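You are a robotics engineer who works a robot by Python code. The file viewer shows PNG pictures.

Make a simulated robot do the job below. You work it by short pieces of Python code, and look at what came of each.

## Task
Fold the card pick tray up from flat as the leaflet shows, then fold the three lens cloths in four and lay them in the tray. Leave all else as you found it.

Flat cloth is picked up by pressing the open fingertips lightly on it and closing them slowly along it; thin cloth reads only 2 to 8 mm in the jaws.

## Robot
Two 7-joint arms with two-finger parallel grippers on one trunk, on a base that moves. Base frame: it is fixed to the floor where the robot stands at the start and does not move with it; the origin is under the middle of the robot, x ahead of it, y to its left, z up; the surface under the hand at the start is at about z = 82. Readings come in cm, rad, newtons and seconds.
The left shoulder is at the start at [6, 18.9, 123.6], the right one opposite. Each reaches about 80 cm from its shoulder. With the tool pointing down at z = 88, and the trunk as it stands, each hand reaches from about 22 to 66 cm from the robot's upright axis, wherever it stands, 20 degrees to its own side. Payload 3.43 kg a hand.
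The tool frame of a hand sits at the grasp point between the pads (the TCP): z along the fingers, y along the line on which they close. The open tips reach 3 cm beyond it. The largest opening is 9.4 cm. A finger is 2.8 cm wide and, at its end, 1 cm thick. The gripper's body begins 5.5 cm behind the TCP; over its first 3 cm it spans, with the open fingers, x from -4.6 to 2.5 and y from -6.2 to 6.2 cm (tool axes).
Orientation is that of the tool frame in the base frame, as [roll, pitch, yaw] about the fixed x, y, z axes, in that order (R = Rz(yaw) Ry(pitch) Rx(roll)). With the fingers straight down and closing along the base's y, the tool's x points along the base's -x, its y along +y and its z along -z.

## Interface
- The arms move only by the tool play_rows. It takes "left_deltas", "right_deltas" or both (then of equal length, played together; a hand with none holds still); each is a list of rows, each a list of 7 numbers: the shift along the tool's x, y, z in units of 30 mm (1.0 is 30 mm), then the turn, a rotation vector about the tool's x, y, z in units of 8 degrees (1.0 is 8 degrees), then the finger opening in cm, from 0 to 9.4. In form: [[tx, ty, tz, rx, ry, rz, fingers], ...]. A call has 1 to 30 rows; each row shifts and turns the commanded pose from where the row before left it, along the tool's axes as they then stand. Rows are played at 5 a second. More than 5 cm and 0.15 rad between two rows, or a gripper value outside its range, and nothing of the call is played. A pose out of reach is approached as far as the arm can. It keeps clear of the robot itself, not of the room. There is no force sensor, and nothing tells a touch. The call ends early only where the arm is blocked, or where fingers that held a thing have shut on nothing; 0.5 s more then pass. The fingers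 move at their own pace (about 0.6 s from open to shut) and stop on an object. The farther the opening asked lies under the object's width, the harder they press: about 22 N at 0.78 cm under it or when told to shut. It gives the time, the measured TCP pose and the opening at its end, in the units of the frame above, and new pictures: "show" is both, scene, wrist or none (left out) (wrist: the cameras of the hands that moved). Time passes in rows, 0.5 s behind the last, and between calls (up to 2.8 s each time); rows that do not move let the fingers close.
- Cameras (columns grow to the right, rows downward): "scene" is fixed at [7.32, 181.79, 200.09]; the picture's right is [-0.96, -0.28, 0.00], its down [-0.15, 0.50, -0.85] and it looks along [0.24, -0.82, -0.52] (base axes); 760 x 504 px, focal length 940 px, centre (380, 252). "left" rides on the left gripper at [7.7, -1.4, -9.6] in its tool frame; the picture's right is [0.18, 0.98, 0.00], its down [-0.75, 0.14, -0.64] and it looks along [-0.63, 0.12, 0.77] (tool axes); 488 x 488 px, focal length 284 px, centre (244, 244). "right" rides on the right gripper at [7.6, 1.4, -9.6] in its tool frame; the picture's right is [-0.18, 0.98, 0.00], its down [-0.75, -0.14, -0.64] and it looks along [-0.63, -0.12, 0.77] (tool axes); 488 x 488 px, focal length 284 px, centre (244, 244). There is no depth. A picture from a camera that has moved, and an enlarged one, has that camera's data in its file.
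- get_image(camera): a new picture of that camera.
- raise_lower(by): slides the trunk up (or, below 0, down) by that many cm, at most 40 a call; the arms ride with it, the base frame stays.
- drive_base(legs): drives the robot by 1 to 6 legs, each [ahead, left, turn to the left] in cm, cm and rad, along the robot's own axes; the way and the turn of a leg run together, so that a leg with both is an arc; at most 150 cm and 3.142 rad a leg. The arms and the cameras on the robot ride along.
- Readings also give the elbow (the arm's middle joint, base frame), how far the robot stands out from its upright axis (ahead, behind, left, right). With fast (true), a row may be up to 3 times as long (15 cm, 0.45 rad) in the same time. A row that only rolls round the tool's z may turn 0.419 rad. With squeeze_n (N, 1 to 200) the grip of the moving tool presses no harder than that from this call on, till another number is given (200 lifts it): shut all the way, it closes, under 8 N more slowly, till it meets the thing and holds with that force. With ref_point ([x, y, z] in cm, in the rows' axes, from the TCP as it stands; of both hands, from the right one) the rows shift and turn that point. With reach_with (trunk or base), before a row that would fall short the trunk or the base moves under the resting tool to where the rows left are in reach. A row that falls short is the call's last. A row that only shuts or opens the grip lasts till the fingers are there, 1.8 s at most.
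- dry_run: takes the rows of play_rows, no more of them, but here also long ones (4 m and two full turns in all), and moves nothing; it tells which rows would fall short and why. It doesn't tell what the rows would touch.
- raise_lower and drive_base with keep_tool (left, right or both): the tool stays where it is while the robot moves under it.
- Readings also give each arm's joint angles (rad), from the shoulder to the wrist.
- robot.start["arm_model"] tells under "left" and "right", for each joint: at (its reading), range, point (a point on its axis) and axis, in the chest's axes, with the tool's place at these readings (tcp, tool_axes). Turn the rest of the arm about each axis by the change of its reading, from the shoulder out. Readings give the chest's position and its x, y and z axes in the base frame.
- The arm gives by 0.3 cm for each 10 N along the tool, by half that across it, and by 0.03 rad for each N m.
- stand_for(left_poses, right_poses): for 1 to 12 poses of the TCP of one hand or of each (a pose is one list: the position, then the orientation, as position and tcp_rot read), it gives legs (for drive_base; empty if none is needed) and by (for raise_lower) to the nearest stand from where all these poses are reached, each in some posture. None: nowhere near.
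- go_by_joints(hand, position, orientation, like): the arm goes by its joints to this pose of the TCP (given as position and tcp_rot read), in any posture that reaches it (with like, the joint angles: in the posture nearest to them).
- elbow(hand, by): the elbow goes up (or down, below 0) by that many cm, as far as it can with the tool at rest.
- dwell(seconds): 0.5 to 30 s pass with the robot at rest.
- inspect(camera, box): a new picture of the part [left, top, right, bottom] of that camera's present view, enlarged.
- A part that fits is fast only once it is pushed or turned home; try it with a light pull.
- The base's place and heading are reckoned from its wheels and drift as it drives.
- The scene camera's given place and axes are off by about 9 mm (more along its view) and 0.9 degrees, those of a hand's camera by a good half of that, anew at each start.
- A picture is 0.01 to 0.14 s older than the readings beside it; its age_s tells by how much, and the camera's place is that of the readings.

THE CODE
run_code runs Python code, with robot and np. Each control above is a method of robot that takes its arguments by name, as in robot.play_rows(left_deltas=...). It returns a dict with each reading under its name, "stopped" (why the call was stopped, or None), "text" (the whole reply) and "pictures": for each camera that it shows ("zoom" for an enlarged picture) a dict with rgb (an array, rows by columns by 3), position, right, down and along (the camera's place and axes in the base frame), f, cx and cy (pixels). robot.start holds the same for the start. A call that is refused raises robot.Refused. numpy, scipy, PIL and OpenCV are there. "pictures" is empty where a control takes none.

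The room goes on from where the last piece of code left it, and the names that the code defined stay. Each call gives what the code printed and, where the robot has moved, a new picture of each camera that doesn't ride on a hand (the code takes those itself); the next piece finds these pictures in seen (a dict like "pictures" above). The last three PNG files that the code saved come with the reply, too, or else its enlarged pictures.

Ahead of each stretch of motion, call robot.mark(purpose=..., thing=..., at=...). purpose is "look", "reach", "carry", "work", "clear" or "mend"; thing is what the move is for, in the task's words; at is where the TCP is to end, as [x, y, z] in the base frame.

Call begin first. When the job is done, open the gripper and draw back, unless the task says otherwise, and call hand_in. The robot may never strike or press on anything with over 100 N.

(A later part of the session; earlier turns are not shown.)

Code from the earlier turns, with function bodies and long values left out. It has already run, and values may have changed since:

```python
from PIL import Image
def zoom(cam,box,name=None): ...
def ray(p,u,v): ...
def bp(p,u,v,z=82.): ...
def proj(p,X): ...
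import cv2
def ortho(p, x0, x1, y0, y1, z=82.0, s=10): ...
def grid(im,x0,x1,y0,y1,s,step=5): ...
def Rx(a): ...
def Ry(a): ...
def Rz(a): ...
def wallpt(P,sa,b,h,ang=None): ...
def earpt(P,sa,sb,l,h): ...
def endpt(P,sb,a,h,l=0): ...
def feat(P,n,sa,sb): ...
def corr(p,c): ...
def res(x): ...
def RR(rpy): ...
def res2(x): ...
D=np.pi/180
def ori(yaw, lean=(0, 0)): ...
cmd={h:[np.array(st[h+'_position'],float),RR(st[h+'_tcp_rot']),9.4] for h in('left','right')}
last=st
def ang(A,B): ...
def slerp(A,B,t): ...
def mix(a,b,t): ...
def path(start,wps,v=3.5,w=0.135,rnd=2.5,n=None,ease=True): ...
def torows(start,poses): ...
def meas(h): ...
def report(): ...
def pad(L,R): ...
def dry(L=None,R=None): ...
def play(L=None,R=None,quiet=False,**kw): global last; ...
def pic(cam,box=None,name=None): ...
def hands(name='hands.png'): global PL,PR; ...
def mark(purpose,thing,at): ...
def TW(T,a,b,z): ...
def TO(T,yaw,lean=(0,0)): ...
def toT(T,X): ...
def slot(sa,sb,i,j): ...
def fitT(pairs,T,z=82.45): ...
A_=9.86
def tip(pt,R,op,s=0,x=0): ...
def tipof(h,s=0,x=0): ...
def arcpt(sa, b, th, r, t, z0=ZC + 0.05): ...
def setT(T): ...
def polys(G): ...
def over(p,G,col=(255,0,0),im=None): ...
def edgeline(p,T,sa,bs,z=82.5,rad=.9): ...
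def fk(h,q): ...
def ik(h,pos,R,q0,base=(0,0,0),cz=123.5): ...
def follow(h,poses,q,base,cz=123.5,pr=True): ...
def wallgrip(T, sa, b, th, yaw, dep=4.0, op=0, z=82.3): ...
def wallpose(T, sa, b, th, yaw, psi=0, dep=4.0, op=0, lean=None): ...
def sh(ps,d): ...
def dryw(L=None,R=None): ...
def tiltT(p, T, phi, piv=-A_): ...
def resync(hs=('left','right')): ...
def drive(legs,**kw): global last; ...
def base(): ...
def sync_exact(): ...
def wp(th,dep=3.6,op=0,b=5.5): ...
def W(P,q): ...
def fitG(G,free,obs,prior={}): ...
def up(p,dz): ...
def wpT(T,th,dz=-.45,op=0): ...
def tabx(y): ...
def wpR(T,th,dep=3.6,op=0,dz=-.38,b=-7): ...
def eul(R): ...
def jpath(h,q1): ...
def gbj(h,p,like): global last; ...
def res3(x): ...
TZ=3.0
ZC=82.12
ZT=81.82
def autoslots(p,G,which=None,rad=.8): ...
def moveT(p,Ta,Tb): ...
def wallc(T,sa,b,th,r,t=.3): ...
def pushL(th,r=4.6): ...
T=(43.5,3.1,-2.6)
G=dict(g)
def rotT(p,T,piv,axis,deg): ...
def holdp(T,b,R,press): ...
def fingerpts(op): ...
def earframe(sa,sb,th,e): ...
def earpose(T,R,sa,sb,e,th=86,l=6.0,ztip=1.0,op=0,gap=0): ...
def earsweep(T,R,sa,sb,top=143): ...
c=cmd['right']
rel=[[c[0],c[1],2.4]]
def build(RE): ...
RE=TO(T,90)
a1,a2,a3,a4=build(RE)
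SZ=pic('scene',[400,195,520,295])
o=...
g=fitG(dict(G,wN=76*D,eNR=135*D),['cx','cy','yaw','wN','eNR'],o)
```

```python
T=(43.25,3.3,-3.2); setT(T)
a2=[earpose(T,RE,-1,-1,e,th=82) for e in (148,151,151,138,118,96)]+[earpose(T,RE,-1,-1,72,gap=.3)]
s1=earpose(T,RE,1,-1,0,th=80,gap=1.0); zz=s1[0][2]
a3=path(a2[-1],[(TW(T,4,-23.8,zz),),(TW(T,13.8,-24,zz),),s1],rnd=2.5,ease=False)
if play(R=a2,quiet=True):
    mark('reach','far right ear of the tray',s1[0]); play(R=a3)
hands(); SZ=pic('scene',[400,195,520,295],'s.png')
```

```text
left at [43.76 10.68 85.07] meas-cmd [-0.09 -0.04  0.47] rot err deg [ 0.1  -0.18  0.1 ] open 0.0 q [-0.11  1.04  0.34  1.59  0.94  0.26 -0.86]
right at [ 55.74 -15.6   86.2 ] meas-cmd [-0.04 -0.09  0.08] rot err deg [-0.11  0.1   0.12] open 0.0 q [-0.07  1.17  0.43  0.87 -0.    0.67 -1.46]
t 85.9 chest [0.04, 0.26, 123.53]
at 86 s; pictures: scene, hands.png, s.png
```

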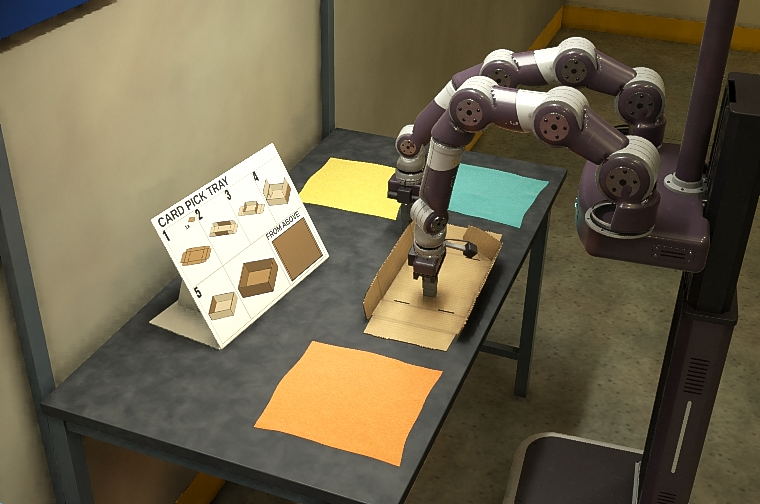

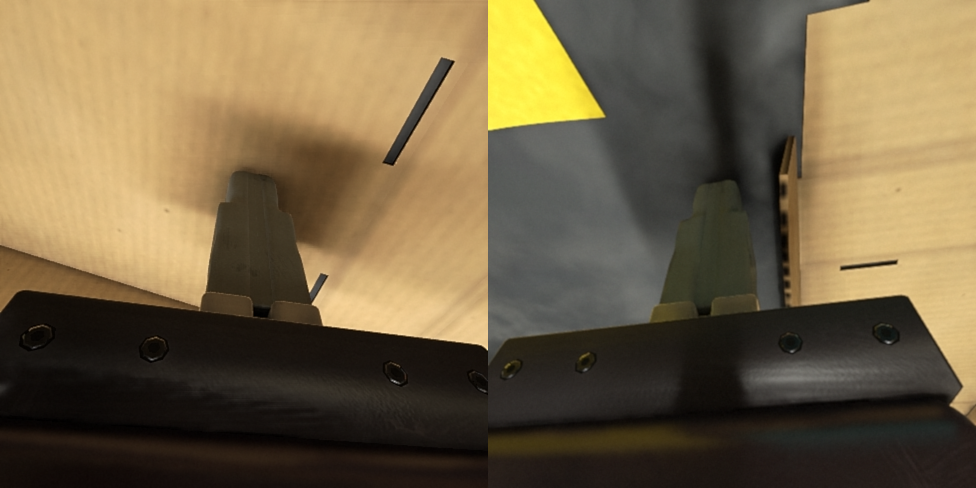

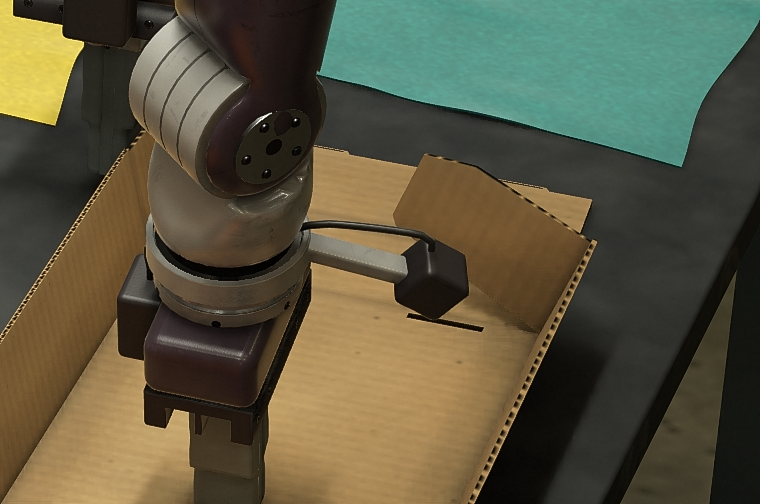

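```python
o=[(SZ,'s01',-1,-1,(409,313)),(SZ,'s11',-1,-1,(484,327)),(SZ,'e3',-1,-1,(392,217)),(SZ,'e2',-1,-1,(424,156)),(SZ,'e1',-1,-1,(474,169)),(SZ,'wc',-1,-1,(591,241)),(SZ,'ic',-1,-1,(592,200))]
g=fitG(dict(g,wN=76*D,eNR=70*D,yaw=-3.2*D),['cx','cy','wN','eNR'],o)
Image.fromarray(over(SZ,g)).save('s.png')
```

```text
{'cx': '43.28+-0.02', 'cy': '3.29+-0.04', 'wN': '71.26+-0.37', 'eNR': '73.65+-0.64'} rms 1.56
at 86 s; pictures: s.png
```

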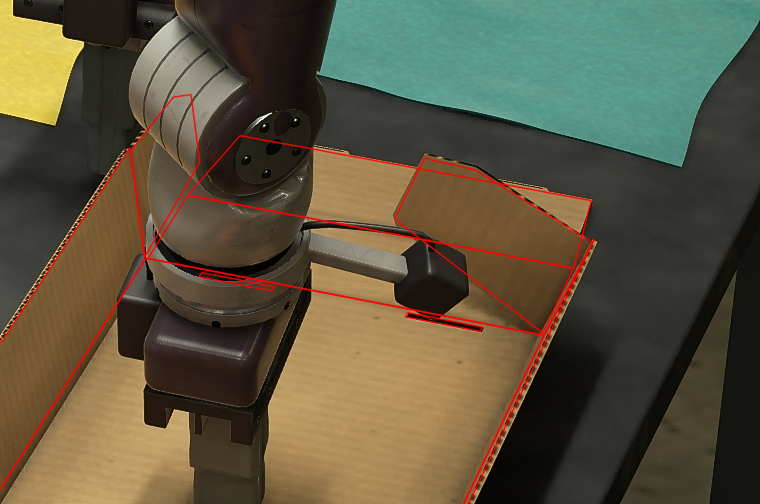

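```python
a4=[earpose(T,RE,1,-1,e,th=85) for e in [0,15,32,50,68,86,104,120,133,141,141,130,110,90]]+[earpose(T,RE,1,-1,66,gap=.3)]
mark('work','far right ear of the tray',a4[9][0])
gw=wallpose(T,-1,-4.5,73,90,-12,dep=4.0,op=3.4)
pre=[gw[0]-gw[1][:,2]*6,gw[1],3.4]
a5=path(a4[-1],[(a4[-1][0]+[0,-1.5,7.5],),(pre[0]+[4,-2,1],),pre],rnd=3.5)
print(dryw(None,a4[::2]+a5+[gw]))
if play(R=a4,quiet=True):
    mark('reach','near side wall of the tray',gw[0]); play(R=a5)
hands(); SZ=pic('scene',[350,190,550,360],'s.png')
```

```text
every row is in reach
left at [43.73 10.66 85.07] meas-cmd [-0.12 -0.06  0.47] rot err deg [-0.02 -0.17  0.1 ] open 0.0 q [-0.11  1.03  0.38  1.55  0.92  0.26 -0.83]
right at [29.66 -2.37 92.52] meas-cmd [-0.07 -0.04  0.04] rot err deg [-0.18 -0.26 -0.42] open 3.36 q [-0.62 -0.2   1.67  1.48  0.13 -0.17 -1.06]
t 92.0 chest [-0.07, 0.27, 123.8]
at 92 s; pictures: scene, hands.png, s.png
```

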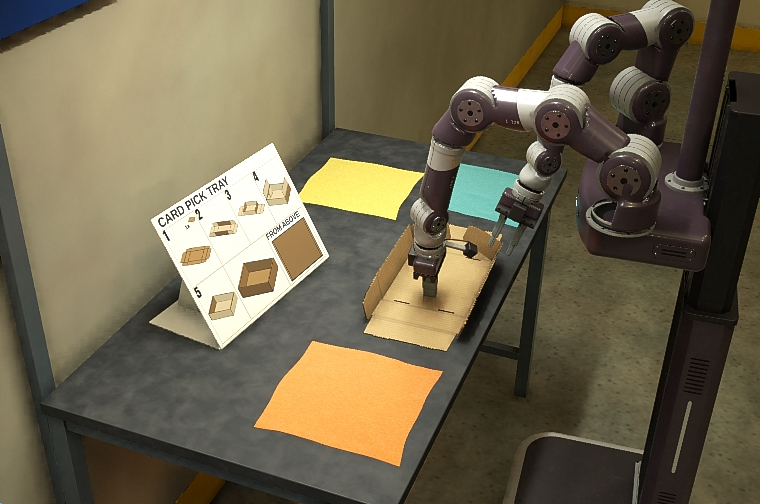

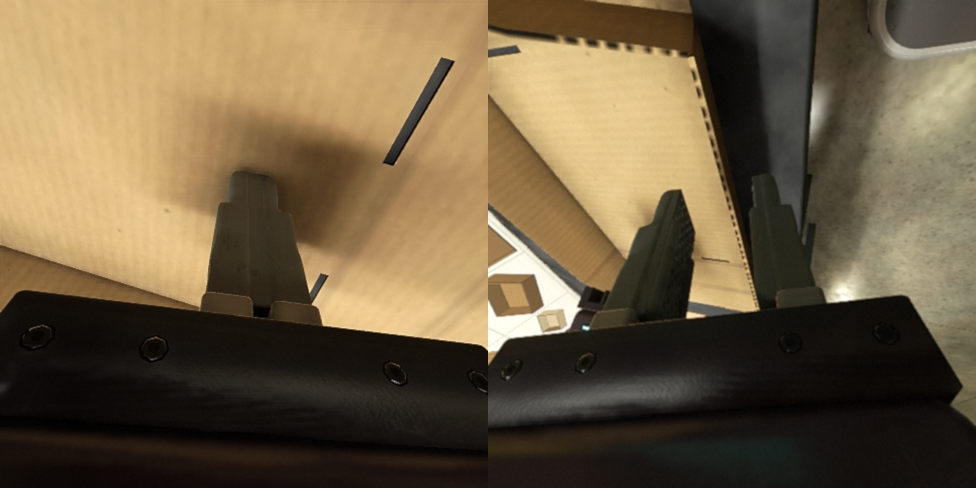

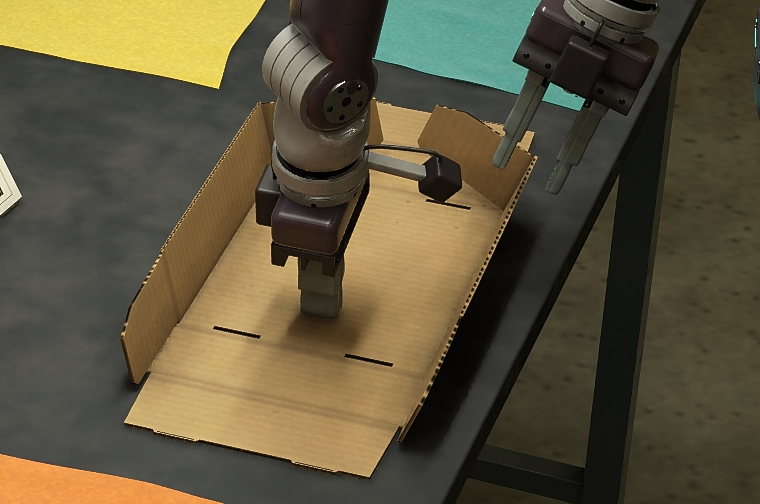

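```python
o=[(SZ,'s10',1,1,(214.5,326)),(SZ,'s01',1,1,(259,338.5)),(SZ,'s00',-1,1,(346,353.5)),(SZ,'s11',-1,1,(392,366)),(SZ,'s11',-1,-1,(471,207)),(SZ,'ic',1,1,(123,421)),(SZ,'ic',-1,1,(370,474)),(SZ,'ic',-1,-1,(535,133)),(SZ,'e2',1,1,(126,335)),(SZ,'e1',1,1,(135,301)),(SZ,'wc',1,-1,(261,103)),(SZ,'wc',-1,-1,(534,156))]
G=fitG(dict(g,wF=80*D,eFR=73*D),['cx','cy','yaw','wN','wF'],o); T=(G['cx'],G['cy'],G['yaw']/D)
gw=wallpose(T,-1,-4.5,73,90,-12,dep=4.0,op=3.0); gw[0]+=[.1,0,-.1]
pR=path(cmd['right'],[gw],v=2)+[[gw[0],gw[1],0.]]*2
gw[2]=0.
pR+=[rotT(gw,T,(-A_,0,ZC-.15),(0,1,0),d_) for d_ in(3,9,15)]
r=dry(None,pR); play(R=pR); hands(); SZ=pic('scene',[350,190,550,360]);Image.fromarray(over(SZ,dict(G,wN=88*D))).save('s.png')
```

```text
{'cx': '43.18+-0.03', 'cy': '3.16+-0.04', 'yaw': '-3.25+-0.08', 'wN': '72.89+-0.83', 'wF': '79.07+-0.59'} rms 1.55
10 rows: every row is in reach
left at [43.72 10.66 85.07] meas-cmd [-0.13 -0.06  0.47] rot err deg [-0.01 -0.11  0.16] open 0.0 q [-0.11  1.02  0.38  1.56  0.92  0.26 -0.83]
right at [32.81 -1.38 87.15] meas-cmd [-0.02  0.    0.15] rot err deg [ 0.2  -0.17 -0.08] open 0.66 q [-0.47  0.64  0.85  1.66 -0.86 -0.22 -0.19]
t 95.0 chest [0.02, 0.28, 123.64]
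at 95 s; pictures: scene, hands.png, s.png
```

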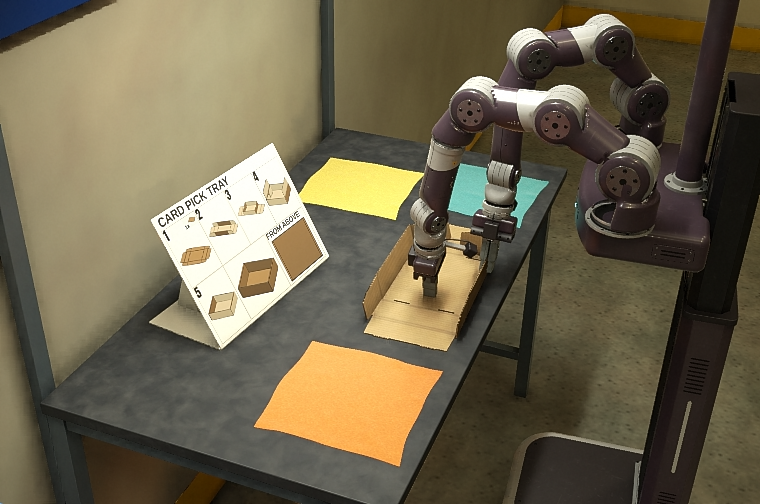

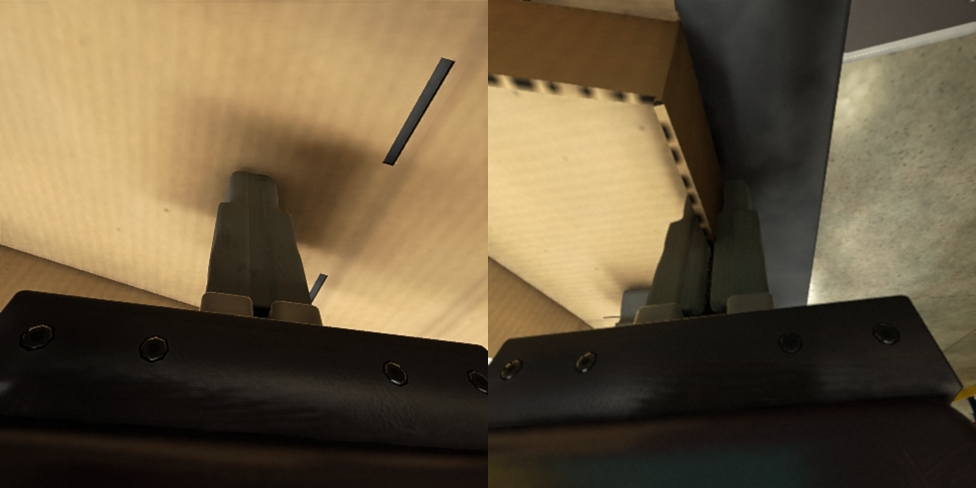

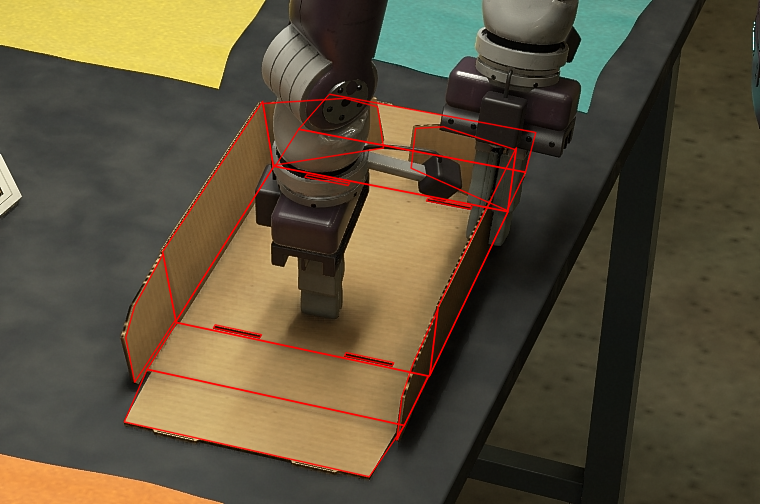

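```python
TL=fitT([(PL,(443,57.5),slot(-1,1,1,0)),(PL,(453,60),slot(-1,1,1,1)),(PL,(392.5,164.5),slot(-1,1,0,1)),(PL,(383,162),slot(-1,1,0,0)),(PL,(321.5,273.5),slot(1,1,0,0)),(PL,(328,274.5),slot(1,1,0,1))],T,z=ZC)
TL=(TL[0],TL[1],T[2])
RL=TO(TL,0)
s1=earpose(TL,RL,1,1,0,th=79,gap=1.0); zz=s1[0][2]
b1=path(cmd['left'],[(TW(TL,.5,9,zz+.3),),(TW(TL,5,24,zz+.3),RL),(TW(TL,14.2,24,zz),),s1],rnd=2.5)
b2=[earpose(TL,RL,1,1,e,th=85) for e in [0,15,32,50,68,86,104,120,133,140,140,130,110,90]]+[earpose(TL,RL,1,1,64,gap=.3)]
s2_=earpose(TL,RL,-1,1,0,th=88,gap=1.0)
b3=path(b2[-1],[(TW(TL,-4,24,zz),),(TW(TL,-13.3,24,zz),),s2_],rnd=2.5,ease=False)
b4=[earpose(TL,RL,-1,1,e,th=88) for e in [0,15,32,50,68,86,104,120,131,137,137,128,110,90]]+[earpose(TL,RL,-1,1,64,gap=.3)]
t=dryw((b1+b2+b3+b4)[::2][:30]); print(t)
if 'every row' in t:
    mark('reach','far left ear of the tray',s1[0]); ok=play(b1,quiet=True)
    mark('work','far left ear of the tray',b2[9][0]); ok=ok and play(b2,quiet=True)
    mark('reach','near left ear of the tray',s2_[0]); ok=ok and play(b3)
hands(); SZ=pic('scene',[350,190,550,360],'s.png')
```

```text
T [43.19  3.5  -3.18] res [ 0.04  0.05  0.03 -0.04 -0.01 -0.02  0.01  0.   -0.    0.04 -0.07 -0.03]
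every row is in reach
left at [31.48 22.22 86.19] meas-cmd [-0.14 -0.04  0.07] rot err deg [ 0.2  -0.13  0.18] open 0.0 q [ 0.12  0.85  0.52  2.    0.01 -0.23 -0.18]
right at [32.81 -1.39 87.14] meas-cmd [-0.02 -0.01  0.14] rot err deg [-0.32 -0.26 -0.05] open 0.66 q [-0.47  0.64  0.85  1.66 -0.85 -0.21 -0.2 ]
t 103.7 chest [0.0, 0.35, 123.61]
at 104 s; pictures: scene, hands.png, s.png
```

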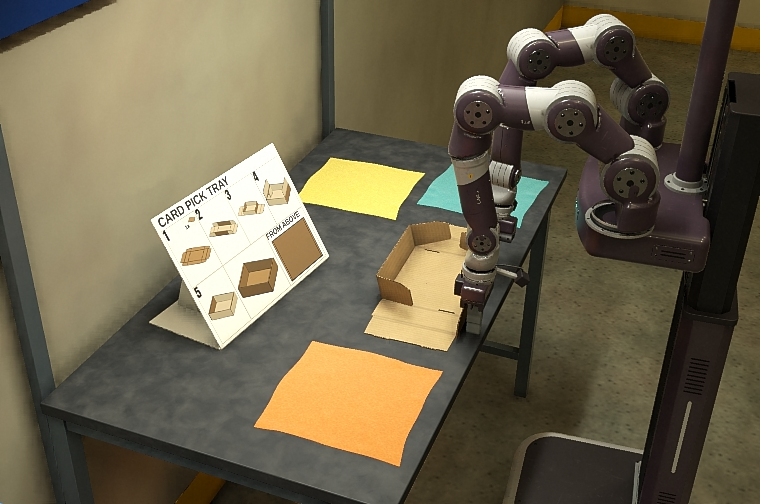

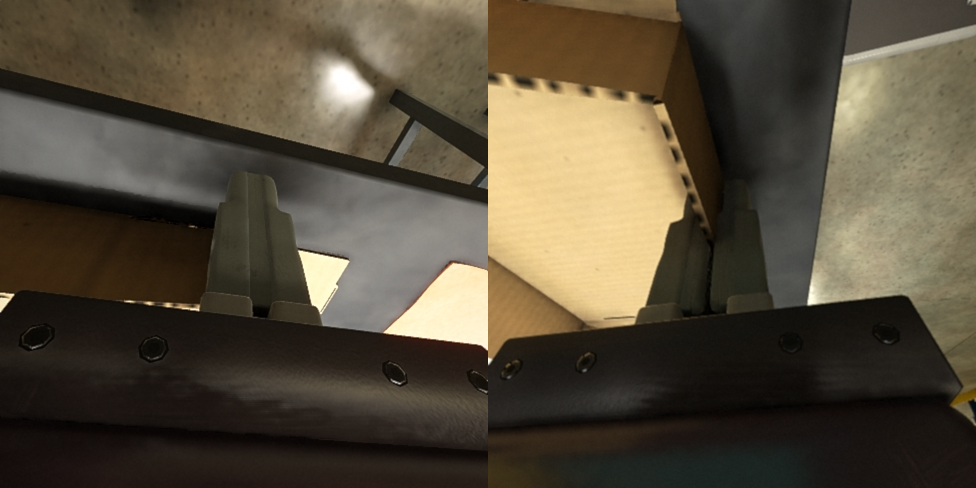

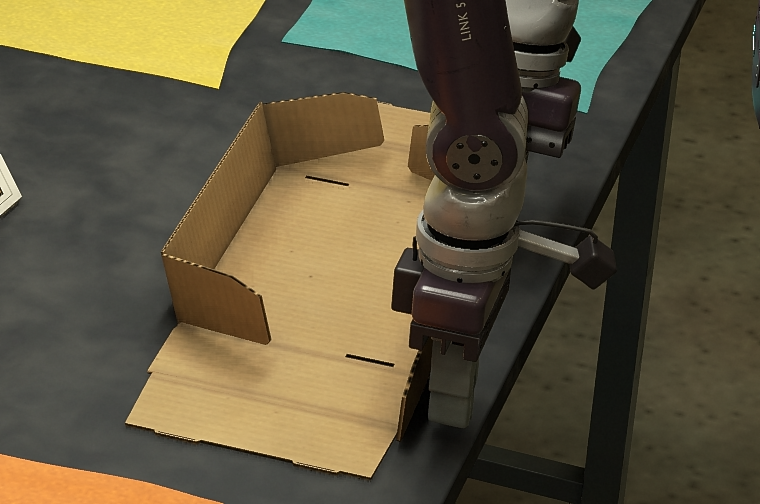

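```python
mark('work','near left ear of the tray',b4[9][0]); play(b4)
hands(); SZ=pic('scene',[350,190,550,360],'s.png')
```

```text
left at [38.36 20.62 86.17] meas-cmd [-0.1  -0.08  0.05] rot err deg [-0.05 -0.23  0.18] open 0.0 q [ 0.05  0.91  0.43  1.81 -0.14 -0.    0.04]
right at [32.81 -1.38 87.13] meas-cmd [-0.02  0.    0.13] rot err deg [-0.2  -0.27 -0.1 ] open 0.66 q [-0.47  0.64  0.85  1.66 -0.85 -0.21 -0.2 ]
t 107.3 chest [-0.0, 0.29, 123.62]
at 107 s; pictures: scene, hands.png, s.png
```

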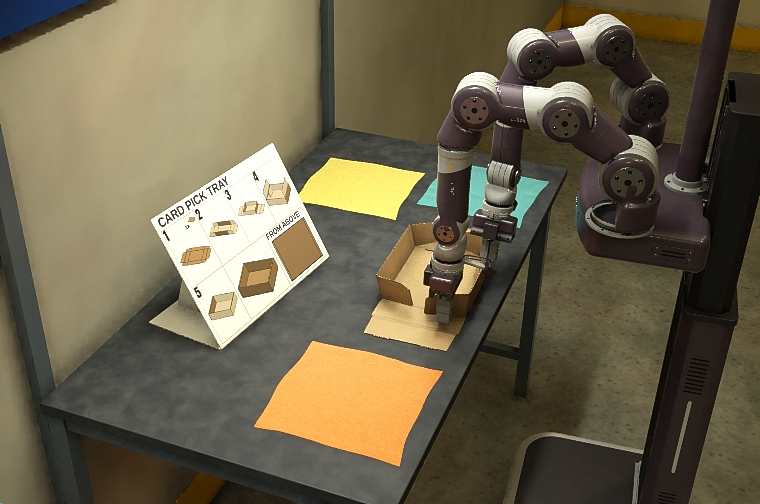

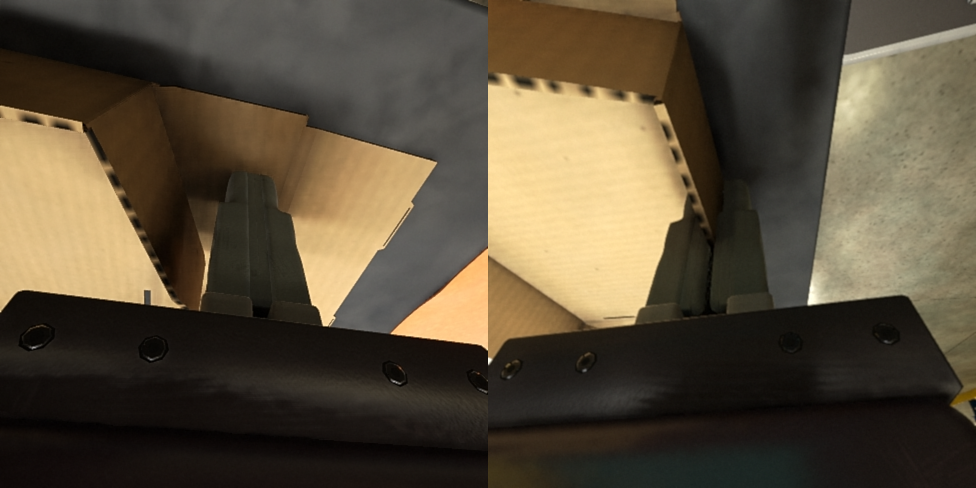

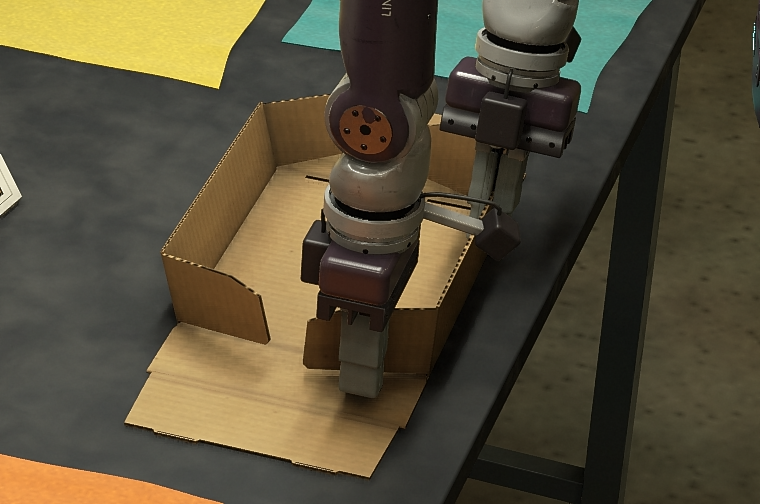

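```python
import math
LO,LS,LI=6.4,.7,5.95; HB=12.4
prof=[(0,3),(.6,3),(.85,2.7),(1.0,2.3),(1.0,.9),(1.35,.8),(1.55,-3.5),(1.9,-5.5),(-.2,-5.5),(-.2,.5),(0,.45)]
def handpolys(p1,lam,op):
    # p1: pad-tip corner of the inner finger in (b,z); lam: outward lean; 
    l=lam*D; ax=np.array([np.sin(l),np.cos(l)]); ey=np.array([np.cos(l),-np.sin(l)]); p1=np.array(p1,float)
    f1=np.array([p1-ey*y+ax*(3-z) for y,z in prof]); f2=np.array([p1+ey*(op+y)+ax*(3-z) for y,z in prof])
    c=p1+ey*op/2; body=np.array([c+ey*y+ax*z for y,z in((-4.9,8.5),(4.9,8.5),(4.9,14),(-4.9,14))])
    return [f1,f2,body]
def chain(q):
    a=np.cumsum(q); P=[np.array([HB,-.15])]
    for L,t in zip((LO,LS,LI),a): P.append(P[-1]+L*np.array([np.cos(t),np.sin(t)]))
    return np.array(P)
from matplotlib.path import Path as MP
```

```text
Traceback (most recent call last):
  File "code69", line 15, in <module>
    from matplotlib.path import Path as MP
ModuleNotFoundError: No module named 'matplotlib'
at 107 s; pictures: none, as the robot has not moved
```

```python
def sdf(poly,X):
    a=poly; b=np.roll(poly,-1,0); e=b-a
    w=X[:,None,:]-a[None]; t=np.clip((w*e).sum(-1)/(e*e).sum(-1),0,1); dv=w-t[...,None]*e; d=np.linalg.norm(dv,axis=-1); i=d.argmin(1); r=np.arange(len(X))
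    cond=((a[None,:,1]>X[:,None,1])!=(b[None,:,1]>X[:,None,1]))&(X[:,None,0]<e[None,:,0]*(X[:,None,1]-a[None,:,1])/(e[None,:,1]+1e-12)+a[None,:,0])
    sg=np.where(cond.sum(1)%2==1,-1,1); return sg*d[r,i],sg[:,None]*dv[r,i]/(d[r,i][:,None]+1e-9)
from scipy.optimize import minimize
SEG=np.r_[np.zeros(22,int),np.ones(3,int),np.full(30,2)]; FR=np.r_[np.linspace(.1,1,22),np.linspace(.3,1,3),np.linspace(0,1,30)]
def cpts(q):
    P=chain(q); return P[SEG]+(P[SEG+1]-P[SEG])*FR[:,None]
def sim(keys_,q0,mu=0.,k=(20,20,20),yl=60,steps=8,img=None):
    q=np.array(q0,float)*D; rest=np.zeros(3); k=np.array(k,float); log=[]; prev=keys_[0]; pp=handpolys(prev[:2],prev[2],prev[3])
    for key in keys_[1:]:
        for t in np.linspace(0,1,steps+1)[1:]:
            s_=np.array(prev)*(1-t)+np.array(key)*t; H=handpolys(s_[:2],s_[2],s_[3]); X0=cpts(q); fr=[]
            if mu>0:
                for Pn,Po in zip(H,pp):
                    d,n_=sdf(Po,X0)
                    for i in np.where(d<.15)[0]:
                        j=np.linalg.norm(Po-X0[i],axis=1).argmin(); tv=np.array([-n_[i,1],n_[i,0]]); fr.append((i,tv,X0[i]+Pn[j]-Po[j],mu*60*(.15-d[i])))
            def E(x):
                X=cpts(x); e=np.abs(x-rest); y=yl*D; en=(k*np.where(e<y,.5*e*e,y*e-.5*y*y)).sum()+3*((x-q)**2).sum()
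                for Pn in H: en+=30*(np.minimum(sdf(Pn,X)[0]-.15,0)**2).sum()
                en+=3000*max(0,x[0]-np.pi/2)**2+3000*(np.maximum(0,x[1:]-125*D)**2).sum()+3000*min(0,x[0])**2+100*min(0,X[-1,1])**2
                for i,tv,Xr,f in fr: en+=f*np.sqrt(((X[i]-Xr)@tv)**2+.0009)
                return en
            q=minimize(E,q,method='L-BFGS-B',bounds=[(v-.2,v+.2) for v in q],options=dict(maxiter=25)).x; rest=np.maximum(rest,q-yl*D); pp=H
        prev=key; log.append((q.copy(),H))
    return log
def drawlog(logs,name):
    n=len(logs[0]); im=np.full((len(logs)*190,n*130,3),255,np.uint8)
    for r,log in enumerate(logs):
        for i,(q,H) in enumerate(log):
            f=lambda P:np.c_[i*130+(P[:,0]-5)*6,r*190+180-P[:,1]*6].round().astype(np.int32)
            for Pn in H: cv2.polylines(im,[f(Pn)],True,(90,90,90),1)
            cv2.polylines(im,[f(np.vstack([[6,-.15],chain(q)]))],False,(200,100,0),2); cv2.putText(im,'%d %d %d'%tuple(q/D),(i*130+5,r*190+12),0,.38,(0,0,0),1)
    Image.fromarray(im).save(name)
K1=[(22.3,3.3,40,0),(21.2,3.9,40,0),(19.8,6.2,38,0),(17.4,8.2,34,1.5),(14.8,9.3,30,4),(12.6,9.6,30,6),(10.6,9.3,30,6.5),(9.2,8.0,30,6),(8.8,6.6,28,5.2),(9.2,4.8,20,4.3),(10.0,3.1,10,3.2),(10.9,1.6,3,2.2),(11.35,1.0,0,1.4)]
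import time; t0=time.time()
logs=[sim(K1,(25,0,0),mu=0),sim(K1,(25,0,0),mu=.8),sim(K1,(25,0,0),mu=.3,k=(20,40,40))]; drawlog(logs,'sim.png'); print(time.time()-t0)
```

```text
7.4597156047821045
at 107 s; pictures: sim.png
```

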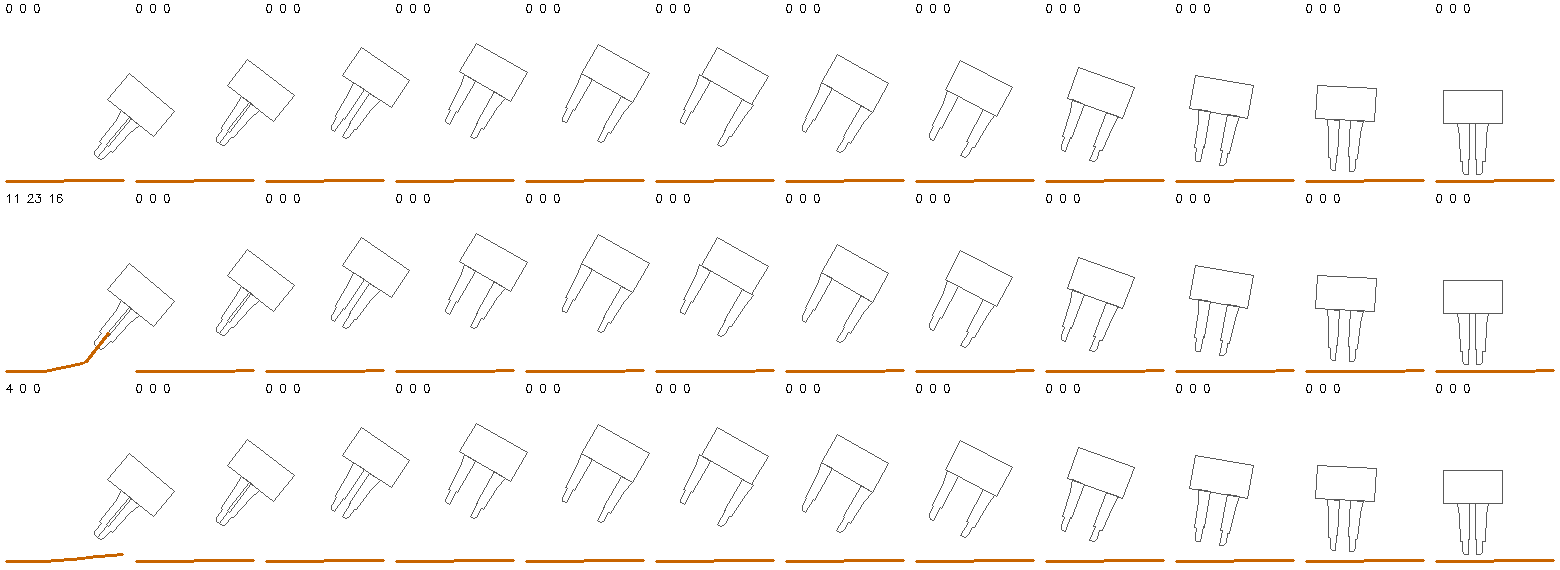

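```python
logs=[sim(K1,(40,0,0),mu=0,steps=14),sim(K1,(40,0,0),mu=.8,steps=14),sim(K1,(40,0,0),mu=.3,k=(20,60,60),steps=14)]; drawlog(logs,'sim.png')
```

```text
at 107 s; pictures: sim.png
```

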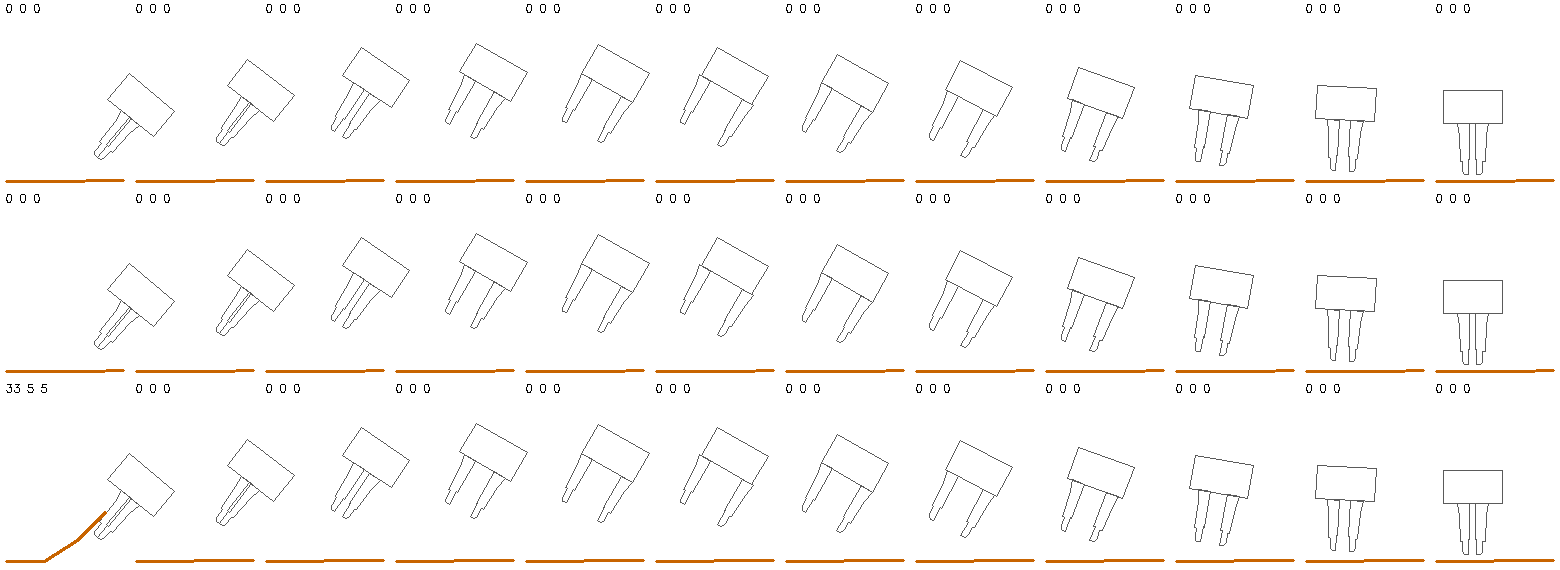

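```python
import inspect as _i
def sim(keys_,q0,mu=0.,k=(20,20,20),yl=60,steps=30):
    q=np.array(q0,float)*D; rest=np.zeros(3); k=np.array(k,float); log=[]; prev=keys_[0]; pp=handpolys(prev[:2],prev[2],prev[3])
    for key in [prev]+keys_[1:]:
        for t in np.linspace(0,1,steps+1)[1:]:
            s_=np.array(prev)*(1-t)+np.array(key)*t; H=handpolys(s_[:2],s_[2],s_[3]); X0=cpts(q); fr=[]
            if mu>0:
                for Pn,Po in zip(H,pp):
                    d,n_=sdf(Po,X0)
                    for i in np.where(d<.15)[0]:
                        j=np.linalg.norm(Po-X0[i],axis=1).argmin(); tv=np.array([-n_[i,1],n_[i,0]]); fr.append((i,tv,X0[i]+Pn[j]-Po[j],mu*200*(.15-d[i])))
            def E(x):
                X=cpts(x); e=np.abs(x-rest); y=yl*D; en=(k*np.where(e<y,.5*e*e,y*e-.5*y*y)).sum()+3*((x-q)**2).sum()
                for Pn in H: en+=100*(np.minimum(sdf(Pn,X)[0]-.15,0)**2).sum()
                en+=3000*max(0,x[0]-np.pi/2)**2+3000*(np.maximum(0,x[1:]-125*D)**2).sum()+3000*min(0,x[0])**2+100*min(0,X[-1,1])**2
                for i,tv,Xr,f in fr: en+=f*np.sqrt(((X[i]-Xr)@tv)**2+.0002)
                return en
            q=minimize(E,q,method='L-BFGS-B',bounds=[(v-s,v+s) for v,s in zip(q,(.02,.03,.03))],options=dict(maxiter=15)).x; rest=np.maximum(rest,q-yl*D); pp=H
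        prev=key; log.append((q.copy(),H))
    return log
logs=[sim(K1,(36,0,0),mu=0),sim(K1,(36,0,0),mu=.8),sim(K1,(36,0,0),mu=.3,k=(20,60,60))]; drawlog(logs,'sim.png')
```

```text
at 107 s; pictures: sim.png
```

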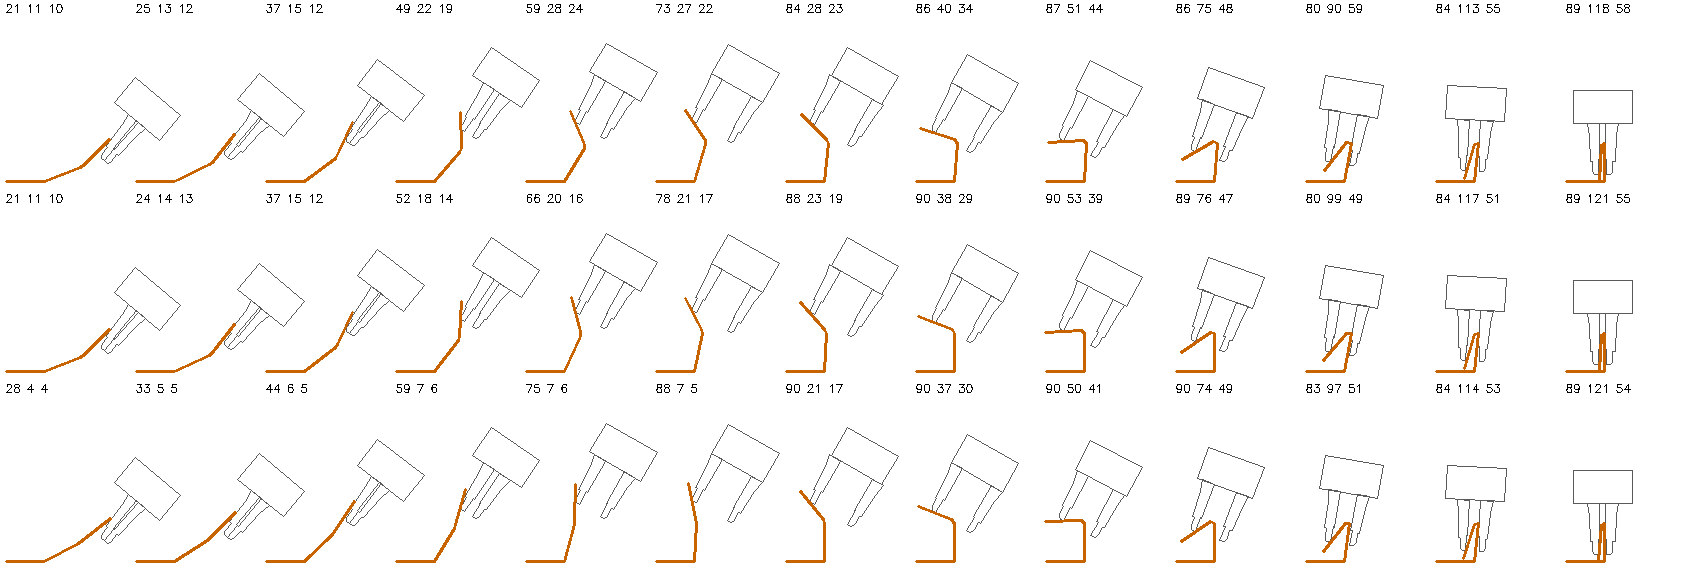

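```python
def endpose(T,sb,a,b1,z1,lam,op):
    l=lam*D; ax=np.array([np.sin(l),np.cos(l)]); ey=np.array([np.cos(l),-np.sin(l)]); c=np.array([b1,z1])+ey*op/2+ax*TZ
    return [TW(T,a,sb*c[0],ZC+c[1]),TO(T,0,(0,sb*lam)),op]
Rhold=list(cmd['right'])
def tiltR(d): return rotT(Rhold,T,(0,-25.45,ZT),(1,0,0),d)
aL=-6.5
c1=path(cmd['left'],[endpose(TL,1,-3.5,21,1.6,6,0),endpose(TL,1,aL+1,27.3,1.8,28,0),endpose(TL,1,aL,27.3,2.2,40,0)],rnd=2)
c2=path(c1[-1],[endpose(TL,1,aL,23.75,2.85,40,0)],v=1.5)
cL=c1+[c1[-1]]*1+c2
cR=[Rhold]*(len(c1)-3)+[tiltR(d) for d in(1.5,4,6.5,8)]
As=[aL,aL,aL,-5.5,-3.5,-1.5,0,0,0,0,0,0,0]
KL=[endpose(TL,1,a,*k) for a,k in zip(As,K1)]
print(len(c1),dryw(cL+KL,cR+[cR[-1]]*(len(cL)-len(cR))+[Rhold]))
```

```text
7 every row is in reach
at 107 s; pictures: scene
```

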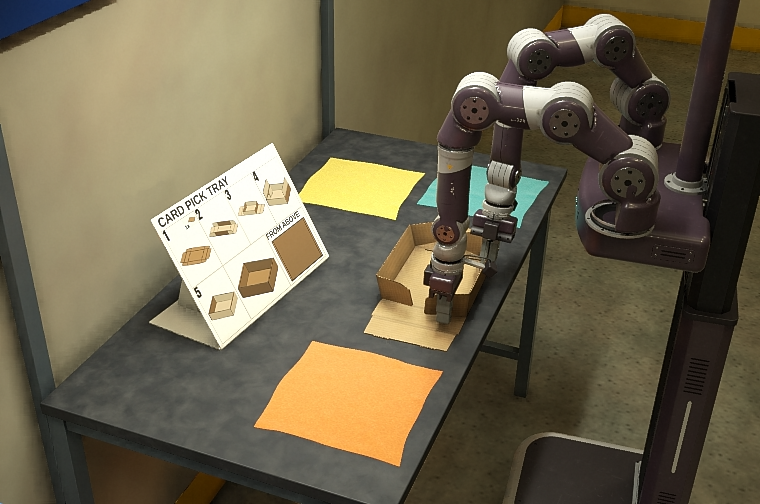

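```python
mark('reach','left end wall of the tray',c2[-1][0])
cR=[Rhold]*(len(c1)-2)+[tiltR(d) for d in(1.5,4,6.5,8)]
play(c1,cR); hands(); SZ=pic('scene',[350,190,550,380],'s.png')
```

```text
left at [38.31 33.09 86.7 ] meas-cmd [-0.05  0.04  0.08] rot err deg [-0.13  0.18  0.18] open 0.0 q [ 0.69  1.48 -0.26  1.65 -2.5  -0.9   1.83]
right at [32.82 -2.27 89.79] meas-cmd [0.04 0.03 0.01] rot err deg [-0.51  0.14  0.04] open 0.66 q [-0.36  0.58  0.82  1.77 -0.98 -0.36 -0.19]
t 110.7 chest [0.06, 0.42, 123.81]
at 111 s; pictures: scene, hands.png, s.png
```

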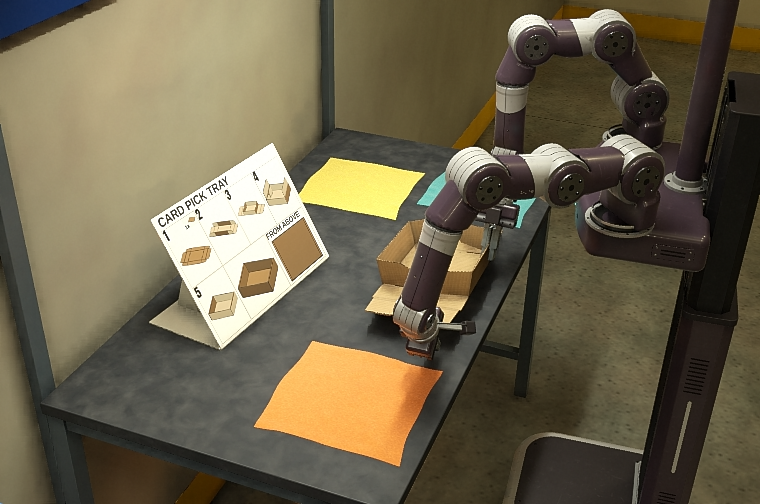

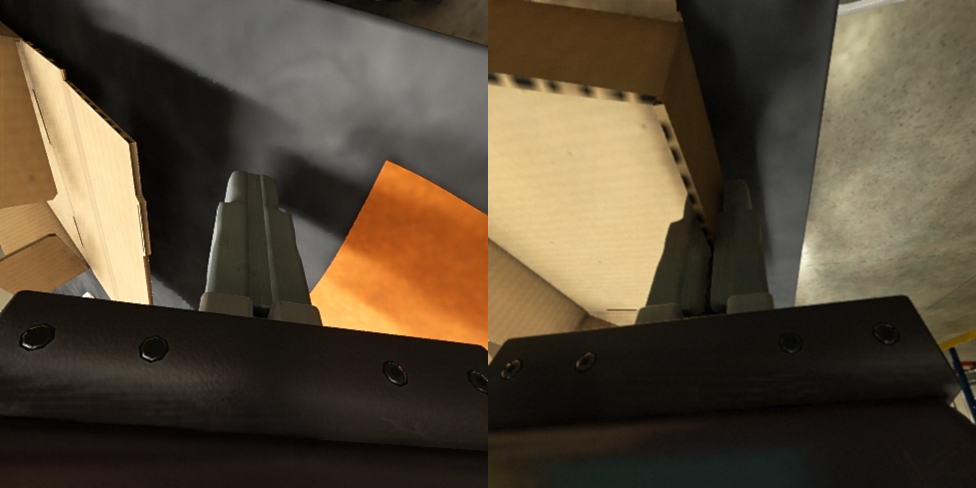

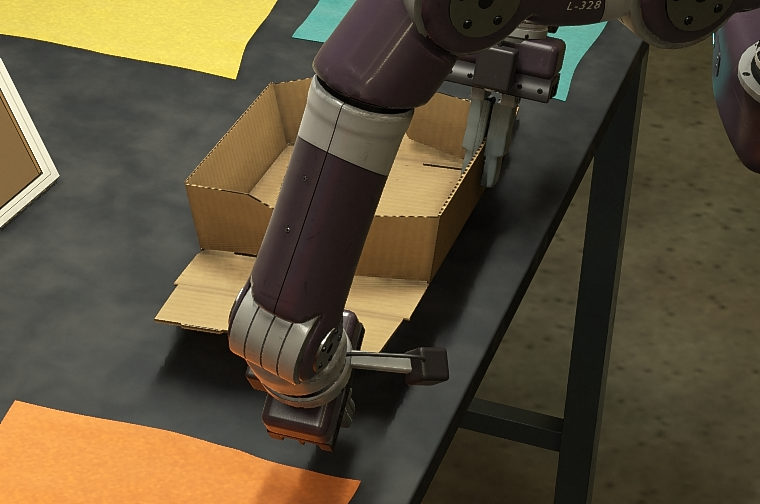

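```python
o_,d_=ray(PL,132,142); ah=Rz(TL[2]*D)@[1,0,0]
t_=(-9.08-(o_-np.r_[TL[:2],0])@ah)/(d_@ah); e=toT(TL,o_+t_*d_); print('edge b,z',e[1],e[2]-ZC)
print(dryw(c2+KL,[cR[-1]]*len(c2)+[Rhold]))
follow('left',KL[::2],np.array(last['left_joint angles']),base())
```

```text
edge b,z 24.74486042475188 6.6808359822586425
left hand would fall short: row 17 (row 17: joint 5 at its end (1 is at the shoulder); short by 0.4 cm and 0.035 rad; another posture of the arm reaches the last pose; with reach_with the robot looks for a place from which the rows are in reach)
  [38.07 28.05 87.72] q [ 0.59  1.21  0.14  1.59 -2.37 -0.83  1.79] err 0.00 elbow [31.65 36.2   5.75] wrist [ 38.93  41.07 -20.07]
  [37.93 25.48 90.68] q [ 0.52  0.97  0.37  1.6  -2.32 -0.78  1.81] err 0.00 elbow [31.25 33.6   9.19] wrist [ 38.78  37.93 -16.66]
  [40.72 21.7  93.02] q [ 0.35  0.8   0.48  1.6  -2.3  -0.67  1.97] err 0.00 elbow [31.7  28.27 12.49] wrist [ 41.48  31.8  -12.72]
  [44.04 18.39 92.39] q [ 0.24  0.82  0.53  1.45 -2.3  -0.69  2.09] err 0.00 elbow [32.89 25.58 11.  ] wrist [ 44.82  28.52 -13.35]
  [43.9  15.98 90.15] q [ 0.17  0.83  0.61  1.4  -2.24 -0.62  2.1 ] err 0.00 elbow [33.34 23.57  9.49] wrist [ 44.66  25.48 -15.25]
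  [43.88 15.57 87.9 ] q [ 0.    0.84  0.57  1.47 -2.57 -0.32  2.54] err 0.00 elbow [33.89 18.98  9.77] wrist [ 44.34  19.02 -15.41]
  [43.87 15.53 86.12] q [-0.07  1.28 -0.21  1.94 -2.84 -0.13  2.87] err 0.85 elbow [36.5  16.71  9.36] wrist [ 43.66  16.21 -16.94]
at 111 s; pictures: scene
```

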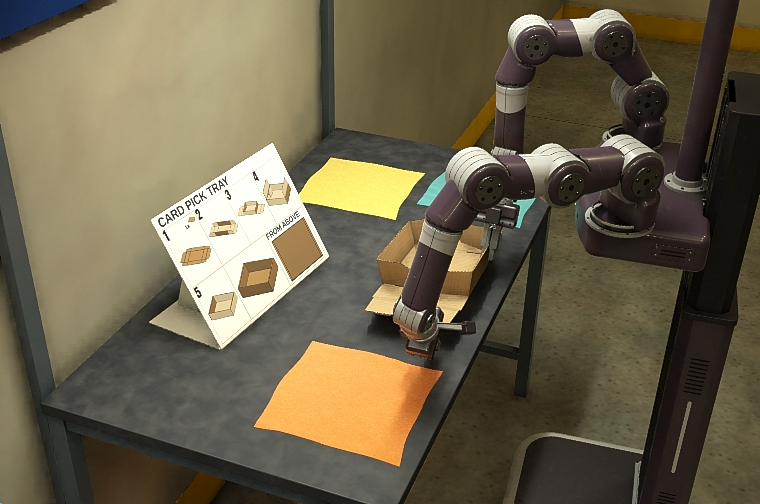

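```python
c2=path(cmd['left'],[endpose(TL,1,aL,23.85,2.6,40,0)],v=1.6,ease=False)
c3=[endpose(TL,1,aL,*k) for k in [(23.5,2.6,40,0),(22.9,2.8,40,0),(22.3,3.1,40,0),(21.4,3.7,40,0),(20.5,4.9,39,0)]]
mark('work','left end wall of the tray',c3[-1][0])
play(c2+c3,[cR[-1]]*len(c2)+[tiltR(d) for d in(6.5,4,1.5,0,0)]); hands(); SZ=pic('scene',[350,190,550,380],'s.png')
```

```text
left at [37.89 26.2  89.37] meas-cmd [-0.08 -0.02  0.02] rot err deg [-0.12 -0.11  0.24] open 0.0 q [ 0.56  1.31 -0.2   1.89 -2.29 -0.76  1.72]
right at [32.83 -1.44 87.25] meas-cmd [ 0.   -0.06  0.25] rot err deg [ 0.86 -0.76  0.2 ] open 0.74 q [-0.46  0.62  0.88  1.64 -0.84 -0.23 -0.23]
t 112.8 chest [-0.03, 0.36, 123.8]
at 113 s; pictures: scene, hands.png, s.png
```

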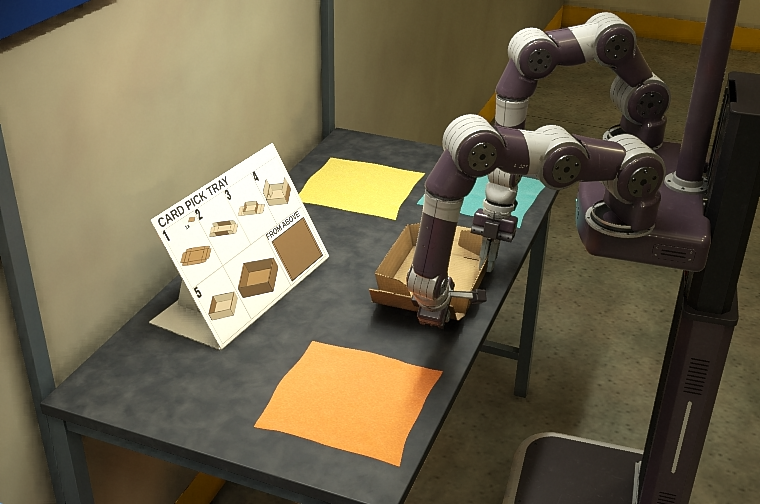

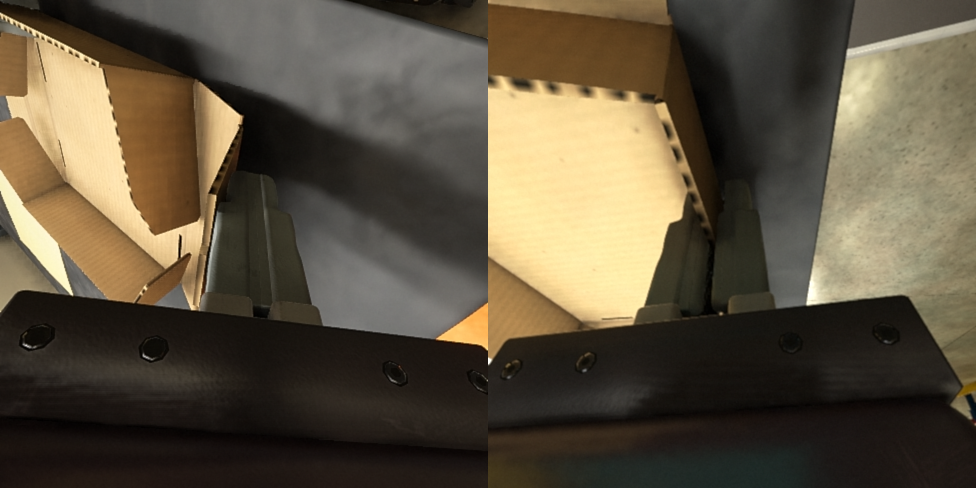

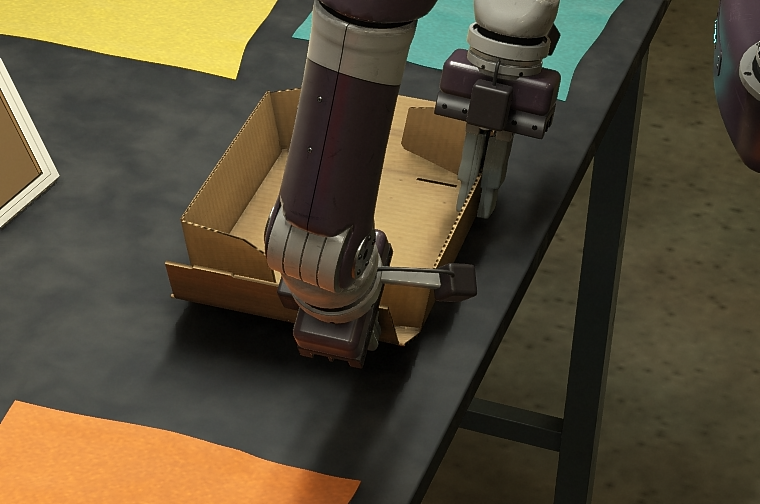

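```python
G.update(B=12.4,He=6.45,Hi=6.55)
PLs=dict(PL,position=PL['position']-np.r_[np.array(TL[:2])-T[:2],0])
o=[(SZ,'wc',1,1,(183,219)),(SZ,'wc',1,-1,(267,91)),(SZ,'ic',1,1,(166,261)),(SZ,'oc',1,1,(171,295)),(SZ,'s01',-1,-1,(418,178)),(SZ,'s11',-1,-1,(457,183)),(SZ,'oc',-1,1,(402,344)),(SZ,'e2',-1,-1,(409,109)),(SZ,'e3',-1,-1,(402,143)),
(PLs,'wc',-1,1,(99,67)),(PLs,'oc',-1,1,(242,117)),(PLs,'ic',-1,1,(208,195)),(PLs,'e2',-1,1,(156,234)),(PLs,'e3',-1,1,(197,219)),(PLs,'s01',1,1,(181,236)),(PLs,'s11',1,1,(181,256)),(PLs,'e2',1,1,(187,253)),(PLs,'wc',1,-1,(23,203))]
g=fitG(dict(G,wN=88*D,oL=15*D,iL=45*D,eNL=75*D,eFL=75*D),['cx','cy','cz','yaw','rol','pit','wN','wF','oL','iL','eNL','eFL','eNR'],o)
Image.fromarray(over(SZ,g)).save('s.png');Image.fromarray(over(PLs,g)).save('h.png')
print([W(g,[sa*9.87,sb*12.4,0]) for sa in(-1,1) for sb in(1,-1)])
```

```text
{'cx': '43.86+-0.04', 'cy': '2.99+-0.08', 'cz': '82.22+-0.05', 'yaw': '-2.16+-0.09', 'rol': '1.31+-0.13', 'pit': '1.06+-0.14', 'wN': '83.65+-0.41', 'wF': '91.27+-0.40', 'oL': '22.99+-0.52', 'iL': '35.17+-0.78', 'eNL': '72.40+-0.74', 'eFL': '67.46+-0.56', 'eNR': '71.17+-0.91'} rms 4.25
[array([34.47, 15.75, 82.68]), array([33.53, -9.03, 82.12]), array([54.2 , 15.01, 82.32]), array([53.25, -9.77, 81.75])]
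at 113 s; pictures: s.png, h.png
```

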